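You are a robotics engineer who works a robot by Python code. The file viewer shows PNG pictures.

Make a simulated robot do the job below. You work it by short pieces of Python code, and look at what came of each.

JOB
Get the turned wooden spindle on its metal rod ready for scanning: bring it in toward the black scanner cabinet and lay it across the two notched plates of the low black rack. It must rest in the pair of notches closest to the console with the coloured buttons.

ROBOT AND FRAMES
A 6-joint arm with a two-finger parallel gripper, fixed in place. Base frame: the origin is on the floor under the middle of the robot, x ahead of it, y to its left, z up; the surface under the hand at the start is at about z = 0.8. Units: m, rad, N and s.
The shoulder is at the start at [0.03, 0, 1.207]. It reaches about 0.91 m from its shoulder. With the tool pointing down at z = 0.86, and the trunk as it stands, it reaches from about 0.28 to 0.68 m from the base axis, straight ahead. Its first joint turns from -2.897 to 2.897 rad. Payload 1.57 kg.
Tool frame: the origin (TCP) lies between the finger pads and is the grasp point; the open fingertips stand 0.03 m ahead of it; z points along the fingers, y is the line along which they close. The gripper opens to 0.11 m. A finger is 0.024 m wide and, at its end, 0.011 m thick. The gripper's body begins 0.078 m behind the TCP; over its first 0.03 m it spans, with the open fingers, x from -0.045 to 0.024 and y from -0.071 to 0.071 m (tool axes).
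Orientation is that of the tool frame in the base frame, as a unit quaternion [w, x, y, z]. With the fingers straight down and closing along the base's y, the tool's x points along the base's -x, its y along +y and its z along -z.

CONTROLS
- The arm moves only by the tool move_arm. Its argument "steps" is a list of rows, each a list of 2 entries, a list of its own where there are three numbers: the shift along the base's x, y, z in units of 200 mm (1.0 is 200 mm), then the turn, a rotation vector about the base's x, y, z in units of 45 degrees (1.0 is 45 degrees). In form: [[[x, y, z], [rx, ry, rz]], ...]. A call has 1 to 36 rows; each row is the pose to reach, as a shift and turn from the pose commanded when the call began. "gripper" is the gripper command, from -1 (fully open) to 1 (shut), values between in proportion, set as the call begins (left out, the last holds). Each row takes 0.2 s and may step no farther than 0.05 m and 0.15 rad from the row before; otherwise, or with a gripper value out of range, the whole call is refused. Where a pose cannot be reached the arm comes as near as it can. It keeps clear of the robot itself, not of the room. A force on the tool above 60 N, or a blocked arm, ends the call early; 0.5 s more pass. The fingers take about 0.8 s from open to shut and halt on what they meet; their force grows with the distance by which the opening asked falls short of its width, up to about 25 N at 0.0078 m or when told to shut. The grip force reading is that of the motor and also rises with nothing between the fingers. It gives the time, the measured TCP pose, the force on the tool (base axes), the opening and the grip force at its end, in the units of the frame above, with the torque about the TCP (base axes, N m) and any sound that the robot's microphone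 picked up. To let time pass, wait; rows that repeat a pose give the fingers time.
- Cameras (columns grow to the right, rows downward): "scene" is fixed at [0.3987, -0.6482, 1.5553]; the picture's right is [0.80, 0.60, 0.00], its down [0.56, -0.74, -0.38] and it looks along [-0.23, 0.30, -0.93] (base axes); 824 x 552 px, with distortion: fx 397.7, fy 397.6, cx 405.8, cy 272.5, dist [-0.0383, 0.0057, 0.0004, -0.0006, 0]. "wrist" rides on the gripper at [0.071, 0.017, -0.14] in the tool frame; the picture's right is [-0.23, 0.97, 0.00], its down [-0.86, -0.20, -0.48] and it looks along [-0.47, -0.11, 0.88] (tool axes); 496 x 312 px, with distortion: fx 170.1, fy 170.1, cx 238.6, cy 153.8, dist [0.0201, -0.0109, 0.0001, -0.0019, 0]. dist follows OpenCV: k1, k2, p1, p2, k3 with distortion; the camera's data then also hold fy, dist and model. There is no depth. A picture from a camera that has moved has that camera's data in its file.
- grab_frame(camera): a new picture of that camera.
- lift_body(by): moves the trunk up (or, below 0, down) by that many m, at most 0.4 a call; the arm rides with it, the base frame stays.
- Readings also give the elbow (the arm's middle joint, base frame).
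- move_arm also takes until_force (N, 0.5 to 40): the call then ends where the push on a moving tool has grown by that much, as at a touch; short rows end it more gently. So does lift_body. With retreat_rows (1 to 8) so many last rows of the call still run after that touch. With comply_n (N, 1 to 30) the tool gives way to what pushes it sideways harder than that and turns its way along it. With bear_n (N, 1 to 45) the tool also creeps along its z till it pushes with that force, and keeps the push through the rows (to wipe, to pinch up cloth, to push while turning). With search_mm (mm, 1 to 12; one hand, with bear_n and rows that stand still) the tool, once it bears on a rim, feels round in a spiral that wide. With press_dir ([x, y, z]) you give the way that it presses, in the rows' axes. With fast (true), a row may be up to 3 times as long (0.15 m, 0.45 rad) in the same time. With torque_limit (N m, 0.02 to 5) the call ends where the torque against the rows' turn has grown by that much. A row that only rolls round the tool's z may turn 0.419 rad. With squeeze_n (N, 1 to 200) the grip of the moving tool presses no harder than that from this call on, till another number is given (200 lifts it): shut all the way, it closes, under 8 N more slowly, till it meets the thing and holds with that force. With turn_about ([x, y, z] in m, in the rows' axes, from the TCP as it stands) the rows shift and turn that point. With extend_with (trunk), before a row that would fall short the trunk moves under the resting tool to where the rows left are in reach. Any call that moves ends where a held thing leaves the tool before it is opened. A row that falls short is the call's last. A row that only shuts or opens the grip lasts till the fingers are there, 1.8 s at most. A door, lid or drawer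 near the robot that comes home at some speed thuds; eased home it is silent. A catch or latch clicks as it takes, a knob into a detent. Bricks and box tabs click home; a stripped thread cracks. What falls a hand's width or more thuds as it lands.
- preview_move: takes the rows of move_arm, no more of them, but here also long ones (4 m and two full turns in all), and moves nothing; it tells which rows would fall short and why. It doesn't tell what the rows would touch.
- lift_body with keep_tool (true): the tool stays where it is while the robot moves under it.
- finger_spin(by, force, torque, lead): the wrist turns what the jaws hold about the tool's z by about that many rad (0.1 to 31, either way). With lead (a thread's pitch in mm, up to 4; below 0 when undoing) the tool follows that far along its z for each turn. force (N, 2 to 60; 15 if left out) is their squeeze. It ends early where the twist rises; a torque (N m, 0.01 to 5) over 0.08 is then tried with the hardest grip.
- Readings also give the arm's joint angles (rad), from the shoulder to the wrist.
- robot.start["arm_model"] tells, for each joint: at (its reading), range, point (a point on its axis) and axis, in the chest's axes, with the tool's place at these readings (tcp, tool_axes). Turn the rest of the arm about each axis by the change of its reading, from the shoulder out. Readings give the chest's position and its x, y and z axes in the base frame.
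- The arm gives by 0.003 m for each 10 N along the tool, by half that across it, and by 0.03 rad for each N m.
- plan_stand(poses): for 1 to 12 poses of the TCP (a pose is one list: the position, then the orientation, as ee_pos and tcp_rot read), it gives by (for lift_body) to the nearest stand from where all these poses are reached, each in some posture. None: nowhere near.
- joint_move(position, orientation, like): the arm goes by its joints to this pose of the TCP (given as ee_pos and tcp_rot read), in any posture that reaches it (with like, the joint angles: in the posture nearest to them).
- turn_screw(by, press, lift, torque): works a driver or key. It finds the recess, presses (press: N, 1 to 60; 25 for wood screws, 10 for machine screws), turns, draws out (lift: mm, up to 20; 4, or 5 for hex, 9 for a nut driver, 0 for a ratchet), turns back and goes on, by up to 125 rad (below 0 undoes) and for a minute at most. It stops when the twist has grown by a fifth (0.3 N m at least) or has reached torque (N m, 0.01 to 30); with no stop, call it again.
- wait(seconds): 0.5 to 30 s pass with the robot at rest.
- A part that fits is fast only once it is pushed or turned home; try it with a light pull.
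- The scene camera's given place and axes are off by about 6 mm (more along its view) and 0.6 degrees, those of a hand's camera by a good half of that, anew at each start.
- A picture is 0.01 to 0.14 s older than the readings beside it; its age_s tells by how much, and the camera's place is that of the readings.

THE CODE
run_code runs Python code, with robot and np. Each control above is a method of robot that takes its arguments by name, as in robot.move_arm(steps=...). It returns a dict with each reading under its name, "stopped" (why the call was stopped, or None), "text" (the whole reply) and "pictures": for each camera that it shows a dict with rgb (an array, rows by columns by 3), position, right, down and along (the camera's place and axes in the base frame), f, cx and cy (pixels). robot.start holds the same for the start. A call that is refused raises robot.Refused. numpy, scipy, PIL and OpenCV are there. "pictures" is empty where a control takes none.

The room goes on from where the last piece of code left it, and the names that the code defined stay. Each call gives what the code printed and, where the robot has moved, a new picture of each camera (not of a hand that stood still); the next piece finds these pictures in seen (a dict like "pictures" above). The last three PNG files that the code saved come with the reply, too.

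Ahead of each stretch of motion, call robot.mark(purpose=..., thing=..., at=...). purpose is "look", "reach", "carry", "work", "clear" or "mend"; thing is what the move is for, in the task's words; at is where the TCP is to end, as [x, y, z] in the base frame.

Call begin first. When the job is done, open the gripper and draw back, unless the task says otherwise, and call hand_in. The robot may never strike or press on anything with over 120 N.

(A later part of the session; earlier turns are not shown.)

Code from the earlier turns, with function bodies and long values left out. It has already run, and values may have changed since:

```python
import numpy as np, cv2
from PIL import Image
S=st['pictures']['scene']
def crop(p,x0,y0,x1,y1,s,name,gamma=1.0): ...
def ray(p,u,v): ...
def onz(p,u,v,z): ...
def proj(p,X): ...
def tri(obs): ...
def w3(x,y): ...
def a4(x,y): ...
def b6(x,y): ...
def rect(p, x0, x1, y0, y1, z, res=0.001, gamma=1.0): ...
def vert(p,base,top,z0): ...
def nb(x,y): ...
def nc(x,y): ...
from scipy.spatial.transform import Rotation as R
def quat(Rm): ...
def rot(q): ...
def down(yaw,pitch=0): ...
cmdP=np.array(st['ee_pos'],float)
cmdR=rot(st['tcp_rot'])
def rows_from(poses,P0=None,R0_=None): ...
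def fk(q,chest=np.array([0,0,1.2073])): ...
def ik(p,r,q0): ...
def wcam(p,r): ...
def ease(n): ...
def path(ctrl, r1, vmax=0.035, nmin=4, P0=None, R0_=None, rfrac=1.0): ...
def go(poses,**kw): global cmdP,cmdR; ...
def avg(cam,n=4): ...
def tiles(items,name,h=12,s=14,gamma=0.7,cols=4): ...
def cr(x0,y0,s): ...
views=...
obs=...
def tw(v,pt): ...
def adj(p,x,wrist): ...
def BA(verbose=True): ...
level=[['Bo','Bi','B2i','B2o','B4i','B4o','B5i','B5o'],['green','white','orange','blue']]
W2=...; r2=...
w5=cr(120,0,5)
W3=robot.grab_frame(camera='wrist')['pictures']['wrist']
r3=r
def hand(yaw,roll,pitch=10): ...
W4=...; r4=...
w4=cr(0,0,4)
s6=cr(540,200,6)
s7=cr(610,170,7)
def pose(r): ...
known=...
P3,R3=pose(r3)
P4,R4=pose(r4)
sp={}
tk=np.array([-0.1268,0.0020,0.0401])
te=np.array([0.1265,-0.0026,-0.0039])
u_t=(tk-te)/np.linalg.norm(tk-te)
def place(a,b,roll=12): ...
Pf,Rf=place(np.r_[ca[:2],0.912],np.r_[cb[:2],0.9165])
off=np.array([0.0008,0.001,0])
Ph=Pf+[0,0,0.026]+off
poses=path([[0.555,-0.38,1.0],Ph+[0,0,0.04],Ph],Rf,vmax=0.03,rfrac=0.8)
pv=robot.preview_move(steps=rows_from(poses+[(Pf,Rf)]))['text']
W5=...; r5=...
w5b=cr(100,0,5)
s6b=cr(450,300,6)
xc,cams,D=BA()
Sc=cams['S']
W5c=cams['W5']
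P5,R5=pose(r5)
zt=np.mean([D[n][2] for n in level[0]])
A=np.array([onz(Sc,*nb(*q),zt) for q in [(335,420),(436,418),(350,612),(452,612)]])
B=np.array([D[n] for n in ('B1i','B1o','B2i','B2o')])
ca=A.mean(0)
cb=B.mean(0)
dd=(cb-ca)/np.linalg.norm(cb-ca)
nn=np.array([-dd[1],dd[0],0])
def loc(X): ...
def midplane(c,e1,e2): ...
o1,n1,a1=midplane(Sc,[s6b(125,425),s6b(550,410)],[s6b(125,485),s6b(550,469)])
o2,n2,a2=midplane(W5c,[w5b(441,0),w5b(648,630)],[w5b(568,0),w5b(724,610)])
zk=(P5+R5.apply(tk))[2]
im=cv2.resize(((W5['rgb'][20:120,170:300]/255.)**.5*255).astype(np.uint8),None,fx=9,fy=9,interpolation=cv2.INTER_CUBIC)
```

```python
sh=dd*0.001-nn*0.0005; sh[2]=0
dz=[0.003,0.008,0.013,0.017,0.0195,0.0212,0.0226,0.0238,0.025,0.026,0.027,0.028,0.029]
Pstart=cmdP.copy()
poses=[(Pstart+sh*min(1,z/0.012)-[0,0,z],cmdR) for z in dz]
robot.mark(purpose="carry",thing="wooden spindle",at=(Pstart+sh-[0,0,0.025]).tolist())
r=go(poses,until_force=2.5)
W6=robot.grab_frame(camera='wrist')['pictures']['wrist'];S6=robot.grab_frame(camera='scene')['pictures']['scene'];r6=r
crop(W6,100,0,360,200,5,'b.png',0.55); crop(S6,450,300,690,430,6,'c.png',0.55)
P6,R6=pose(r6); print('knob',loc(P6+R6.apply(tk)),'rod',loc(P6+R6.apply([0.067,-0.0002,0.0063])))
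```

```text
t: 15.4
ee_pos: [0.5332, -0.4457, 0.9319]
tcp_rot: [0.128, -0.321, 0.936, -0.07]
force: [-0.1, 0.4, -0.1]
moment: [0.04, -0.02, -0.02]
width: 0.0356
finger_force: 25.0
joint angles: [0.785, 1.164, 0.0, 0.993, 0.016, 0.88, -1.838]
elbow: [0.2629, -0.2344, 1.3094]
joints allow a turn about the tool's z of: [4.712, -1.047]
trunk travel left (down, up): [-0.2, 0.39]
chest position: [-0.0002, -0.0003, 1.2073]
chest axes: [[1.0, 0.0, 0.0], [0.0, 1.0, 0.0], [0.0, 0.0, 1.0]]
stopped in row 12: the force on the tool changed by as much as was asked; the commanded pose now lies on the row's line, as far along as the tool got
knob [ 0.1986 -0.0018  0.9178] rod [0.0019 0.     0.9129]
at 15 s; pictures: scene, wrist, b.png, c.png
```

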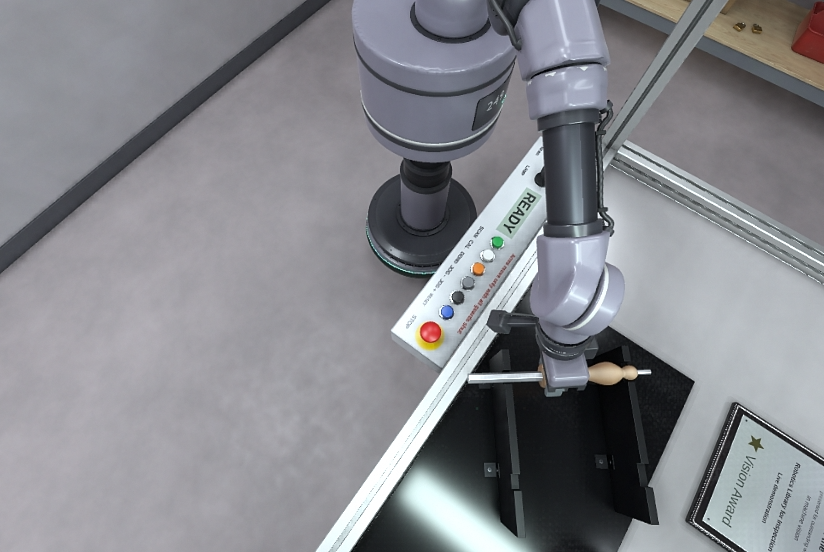

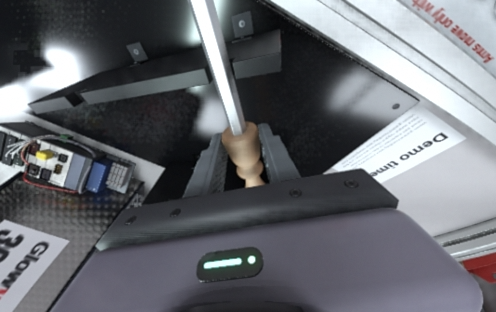

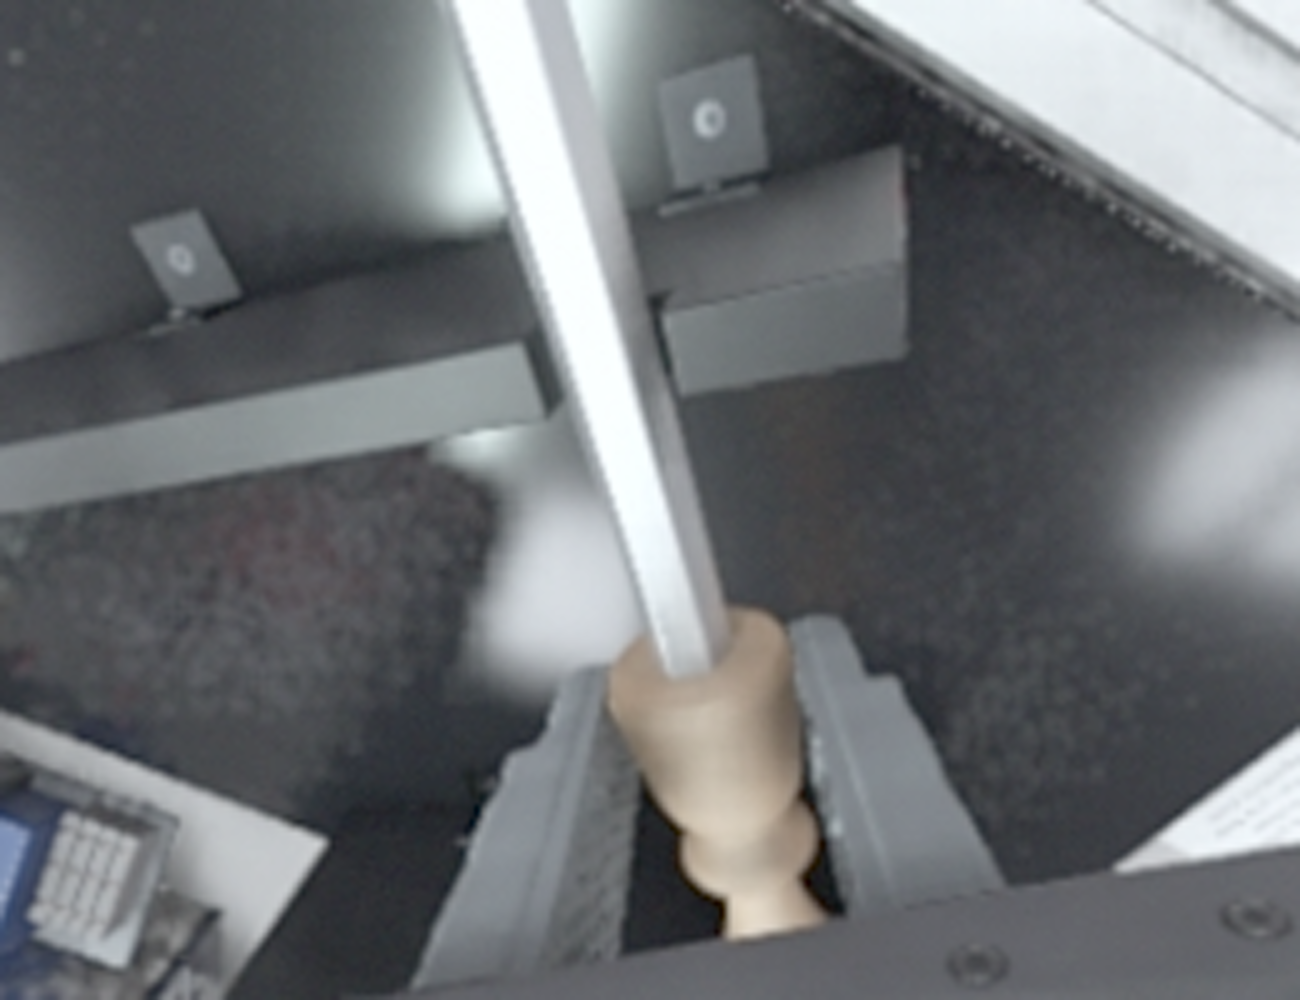

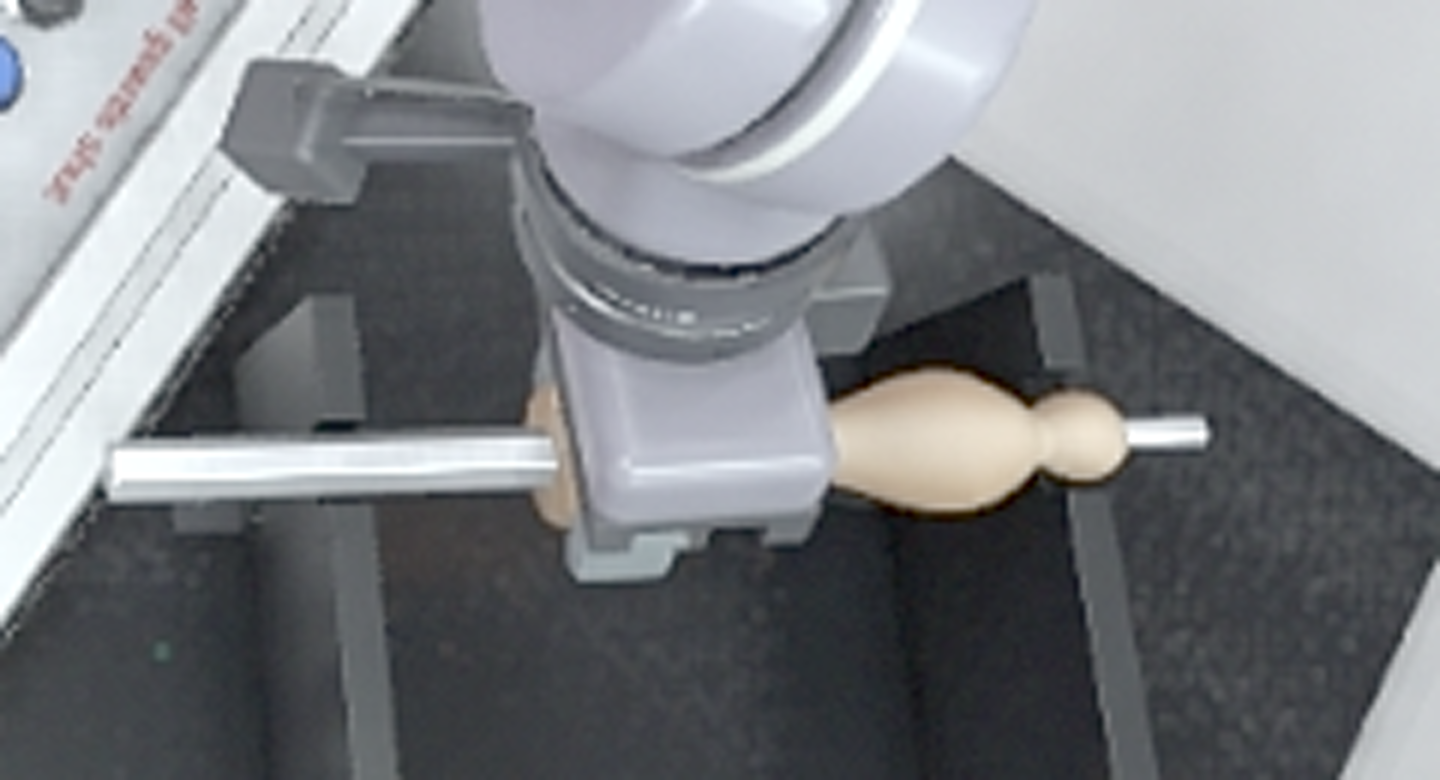

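```python
up=-cmdR.apply([0,0,1]); end=cmdP+up*0.12+np.array([-0.02,0.05,0.0])
robot.mark(purpose="clear",thing="wooden spindle",at=end.tolist())
r=go([(cmdP,cmdR)],gripper=-0.3)
if r['stopped'] is None and r['width']>0.06:
    r=go(path([cmdP+up*0.085,end],cmdR,vmax=0.035),gripper=-1.0)
W7=robot.grab_frame(camera='wrist')['pictures']['wrist'];S7=robot.grab_frame(camera='scene')['pictures']['scene'];r7=r
crop(W7,60,0,360,210,5,'b.png',0.55); crop(S7,450,300,690,430,6,'c.png',0.55)
```

```text
t: 16.1
ee_pos: [0.5332, -0.4457, 0.9319]
tcp_rot: [0.128, -0.321, 0.936, -0.07]
force: [-0.5, 0.0, 0.6]
mean force: [-0.14, -0.29, -0.11]
moment: [0.04, -0.05, 0.0]
width: 0.0717
finger_force: 0.1
joint angles: [0.785, 1.164, 0.0, 0.995, 0.016, 0.88, -1.838]
elbow: [0.2629, -0.2344, 1.3094]
joints allow a turn about the tool's z of: [4.712, -1.047]
trunk travel left (down, up): [-0.2, 0.39]
chest position: [-0.0002, -0.0003, 1.2073]
chest axes: [[1.0, 0.0, 0.0], [0.0, 1.0, 0.0], [0.0, 0.0, 1.0]]
t: 18.0
ee_pos: [0.4791, -0.3896, 1.046]
tcp_rot: [0.129, -0.322, 0.935, -0.068]
force: [-0.1, -0.1, 0.5]
moment: [0.01, 0.0, -0.01]
width: 0.1099
finger_force: 0.0
joint angles: [0.785, 0.742, 0.0, 1.456, 0.04, 0.841, -1.845]
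elbow: [0.2119, -0.1823, 1.4338]
joints allow a turn about the tool's z of: [4.712, -1.047]
trunk travel left (down, up): [-0.2, 0.39]
chest position: [-0.0003, -0.0002, 1.2073]
chest axes: [[1.0, 0.0, 0.0001], [0.0, 1.0, -0.0001], [-0.0001, 0.0001, 1.0]]
at 18 s; pictures: scene, wrist, b.png, c.png
```

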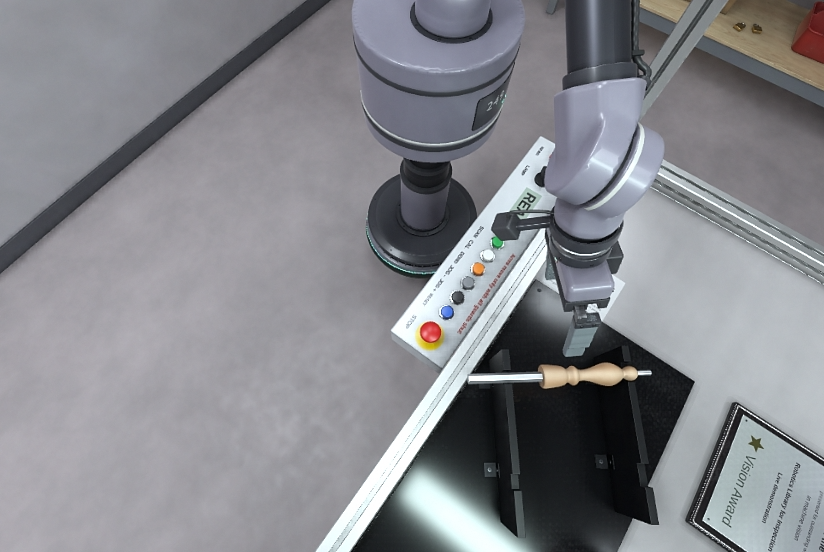

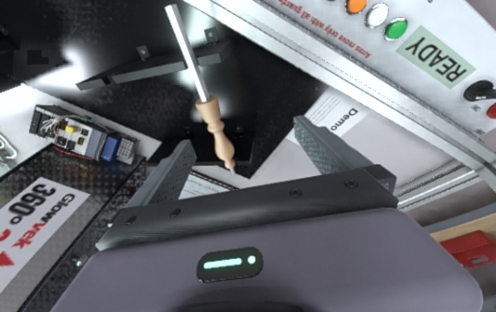

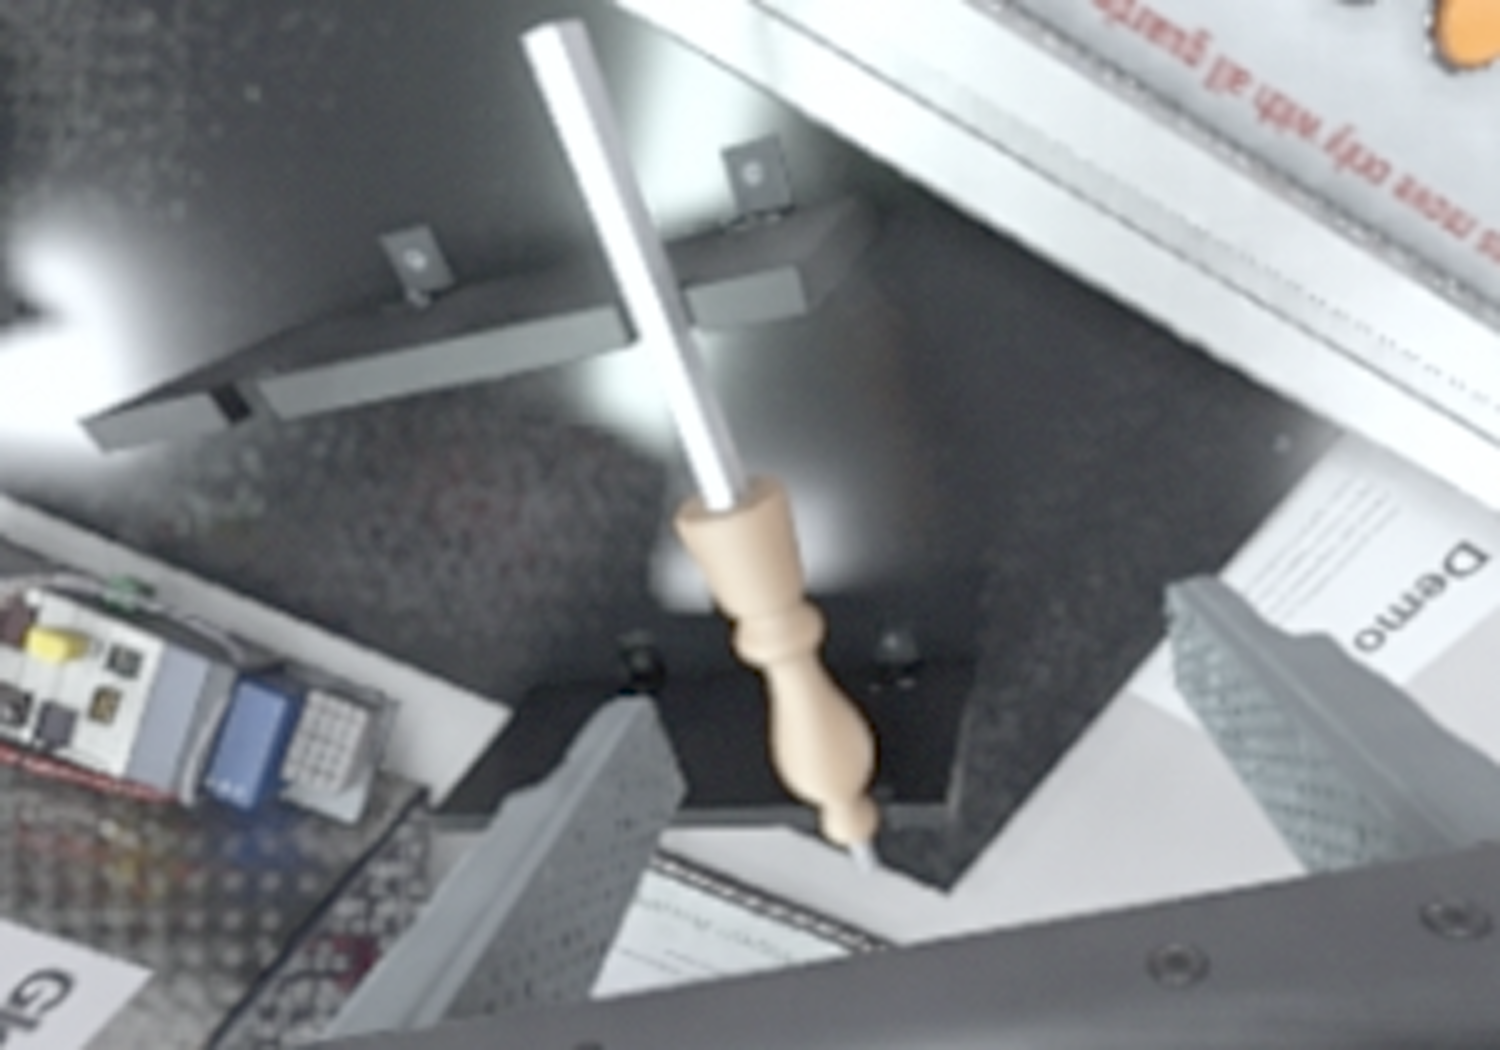

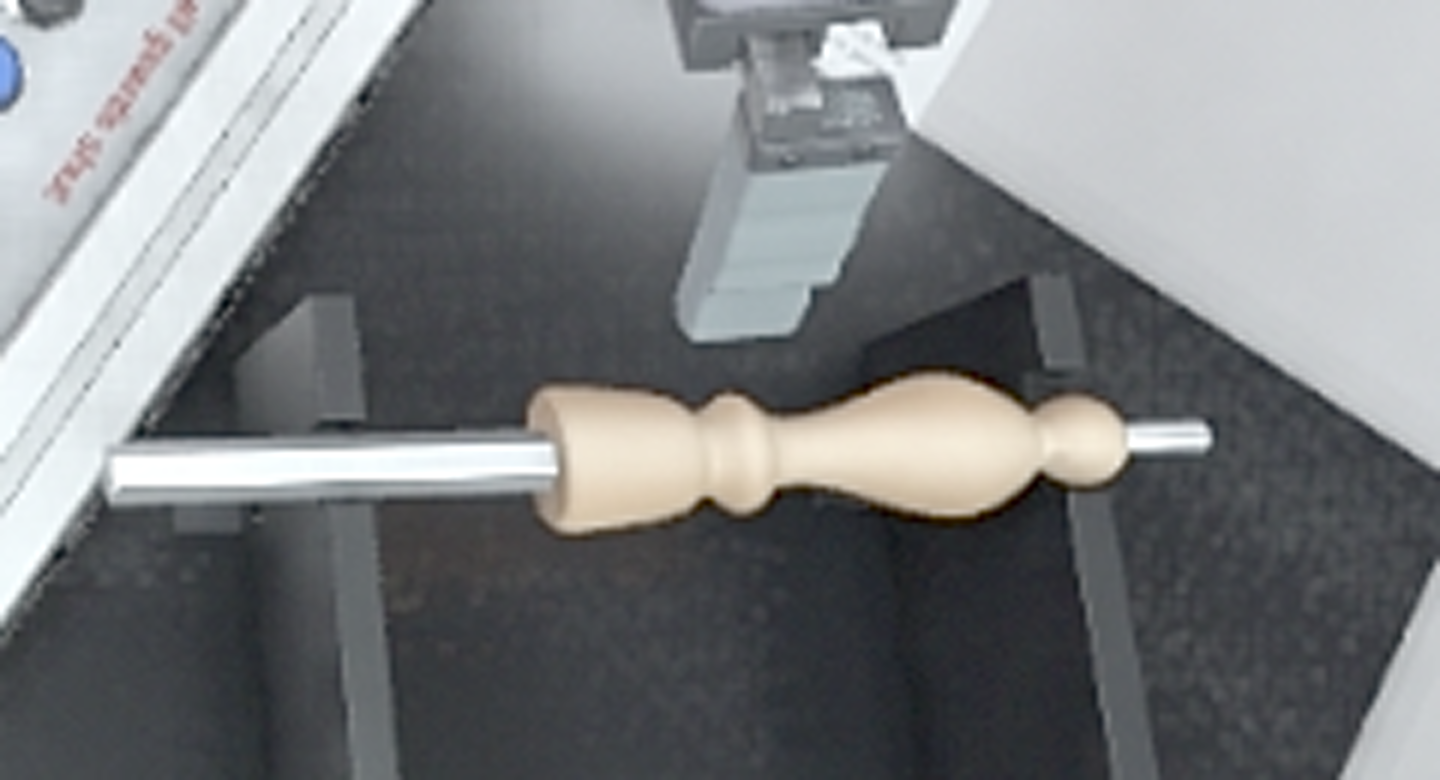

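```python
print(robot.wait(seconds=2)['text'])
S8=robot.grab_frame(camera='scene')['pictures']['scene']
W7c=adj(W7,xc,True); w5c=cr(60,0,5)
for n,a,b in [('rod end',(110,472),(553,28)),('cup',(548,458),(730,505)),('tip',(1210,436),(868,868))]:
    X,e=tri([(Sc,*s6b(*a)),(W7c,*w5c(*b))]); print(n,loc(X),e)
g=lambda p:cv2.cvtColor(p['rgb'][355:395,460:660],cv2.COLOR_RGB2GRAY).astype(np.float32)
print('shift px',cv2.phaseCorrelate(g(S7),g(S8)))
Image.fromarray(np.hstack([S['rgb'][120:552,380:824],S8['rgb'][120:552,380:824]])).resize((1776,864),Image.BICUBIC).save('a.png')
```

```text
t: 20.0
ee_pos: [0.4793, -0.3897, 1.0456]
tcp_rot: [0.128, -0.323, 0.935, -0.067]
force: [0.3, -0.1, 0.0]
mean force: [-0.02, 0.03, 0.09]
moment: [0.0, -0.02, -0.02]
width: 0.1099
finger_force: 0.1
joint angles: [0.785, 0.744, 0.0, 1.452, 0.038, 0.845, -1.847]
elbow: [0.2119, -0.1823, 1.4338]
trunk travel left (down, up): [-0.2, 0.39]
chest position: [-0.0002, -0.0003, 1.2073]
chest axes: [[1.0, 0.0, 0.0], [0.0, 1.0, 0.0], [0.0, 0.0, 1.0]]
rod end [-0.0617 -0.0003  0.9111] [array([0.4, 0.1]), array([-0.1, -0.8])]
cup [ 0.0552 -0.0011  0.9153] [array([ 1.1, -0.2]), array([-0.3, -1.1])]
tip [ 0.233  -0.0033  0.9148] [array([-0.4,  0.3]), array([0.2, 0.3])]
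shift px ((-0.000262166499865657, -0.03387384324645737), 1.0097708301395178)
at 20 s; pictures: scene, wrist, a.png
```

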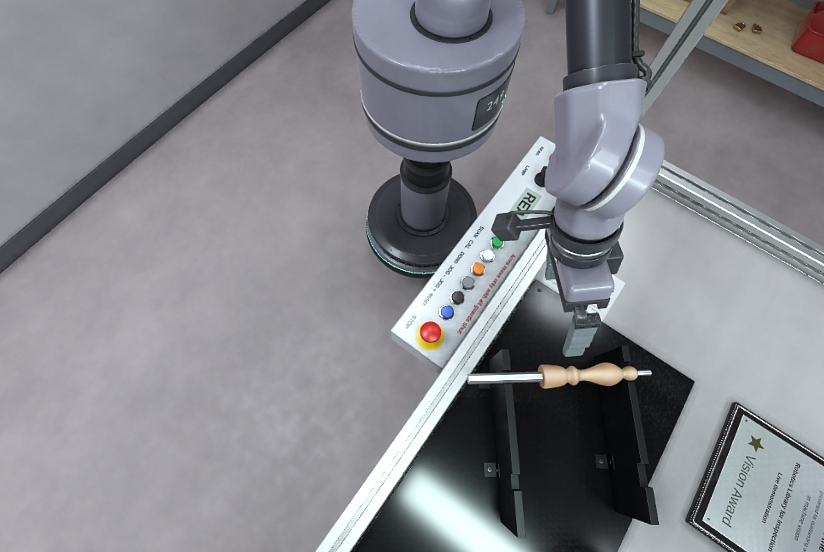

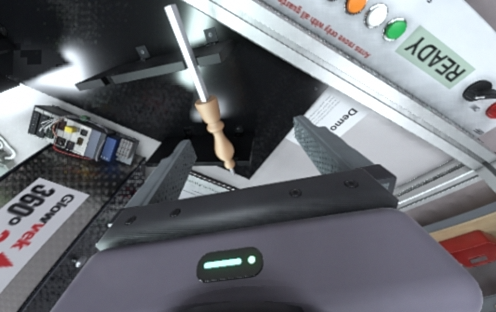

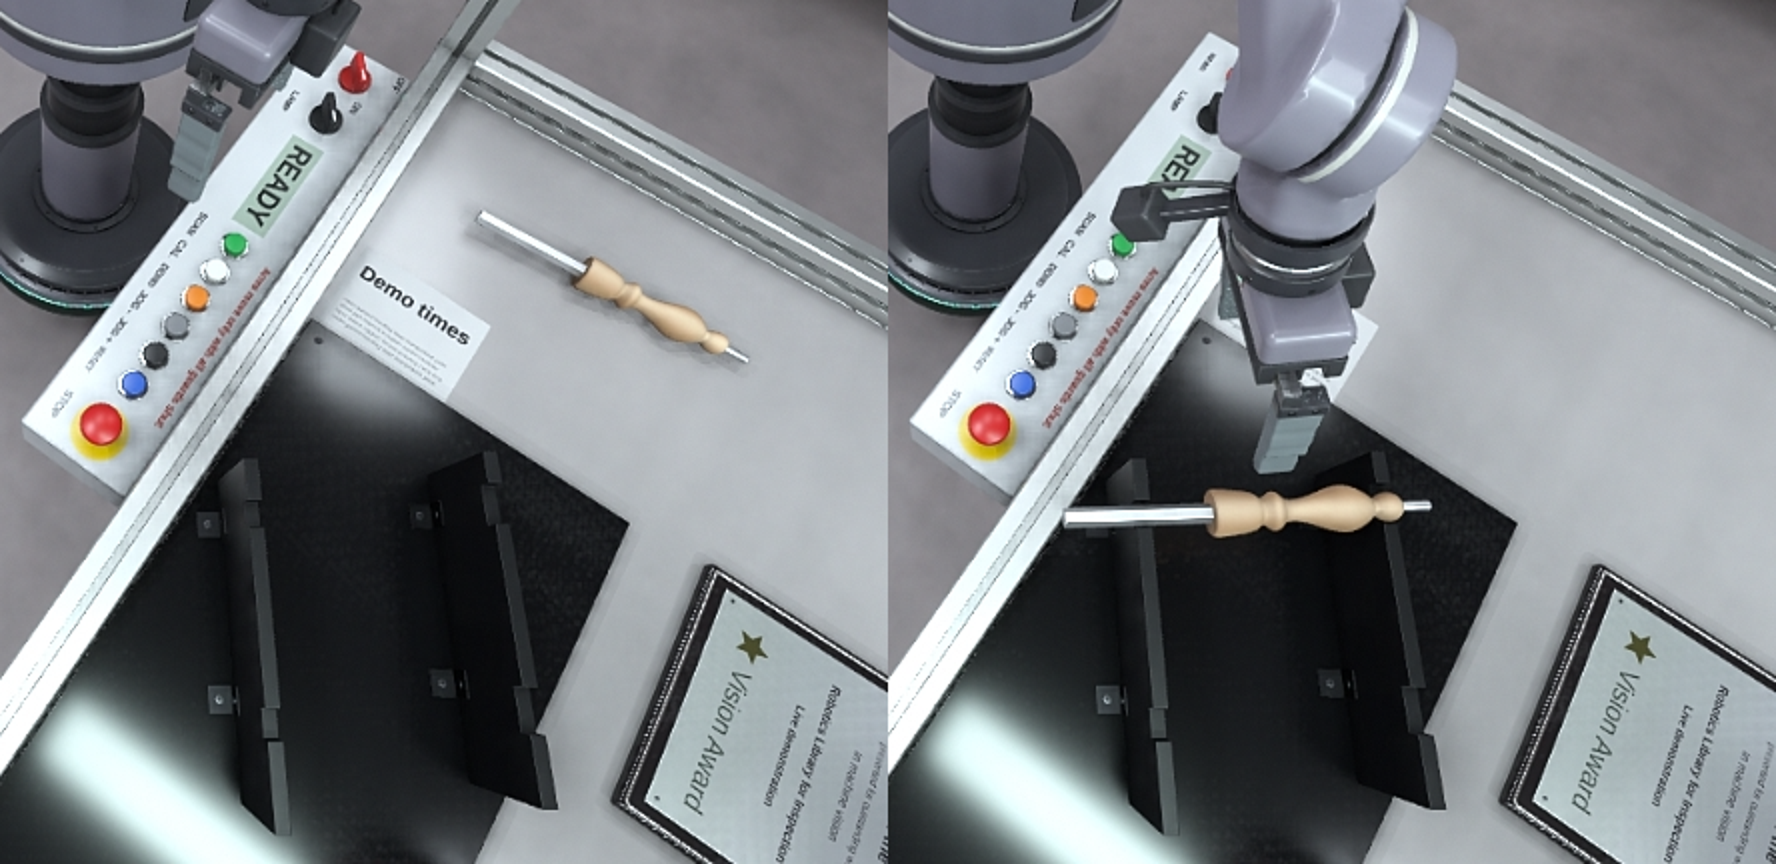

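Request:
hand_in()

```text
Handed in.
```

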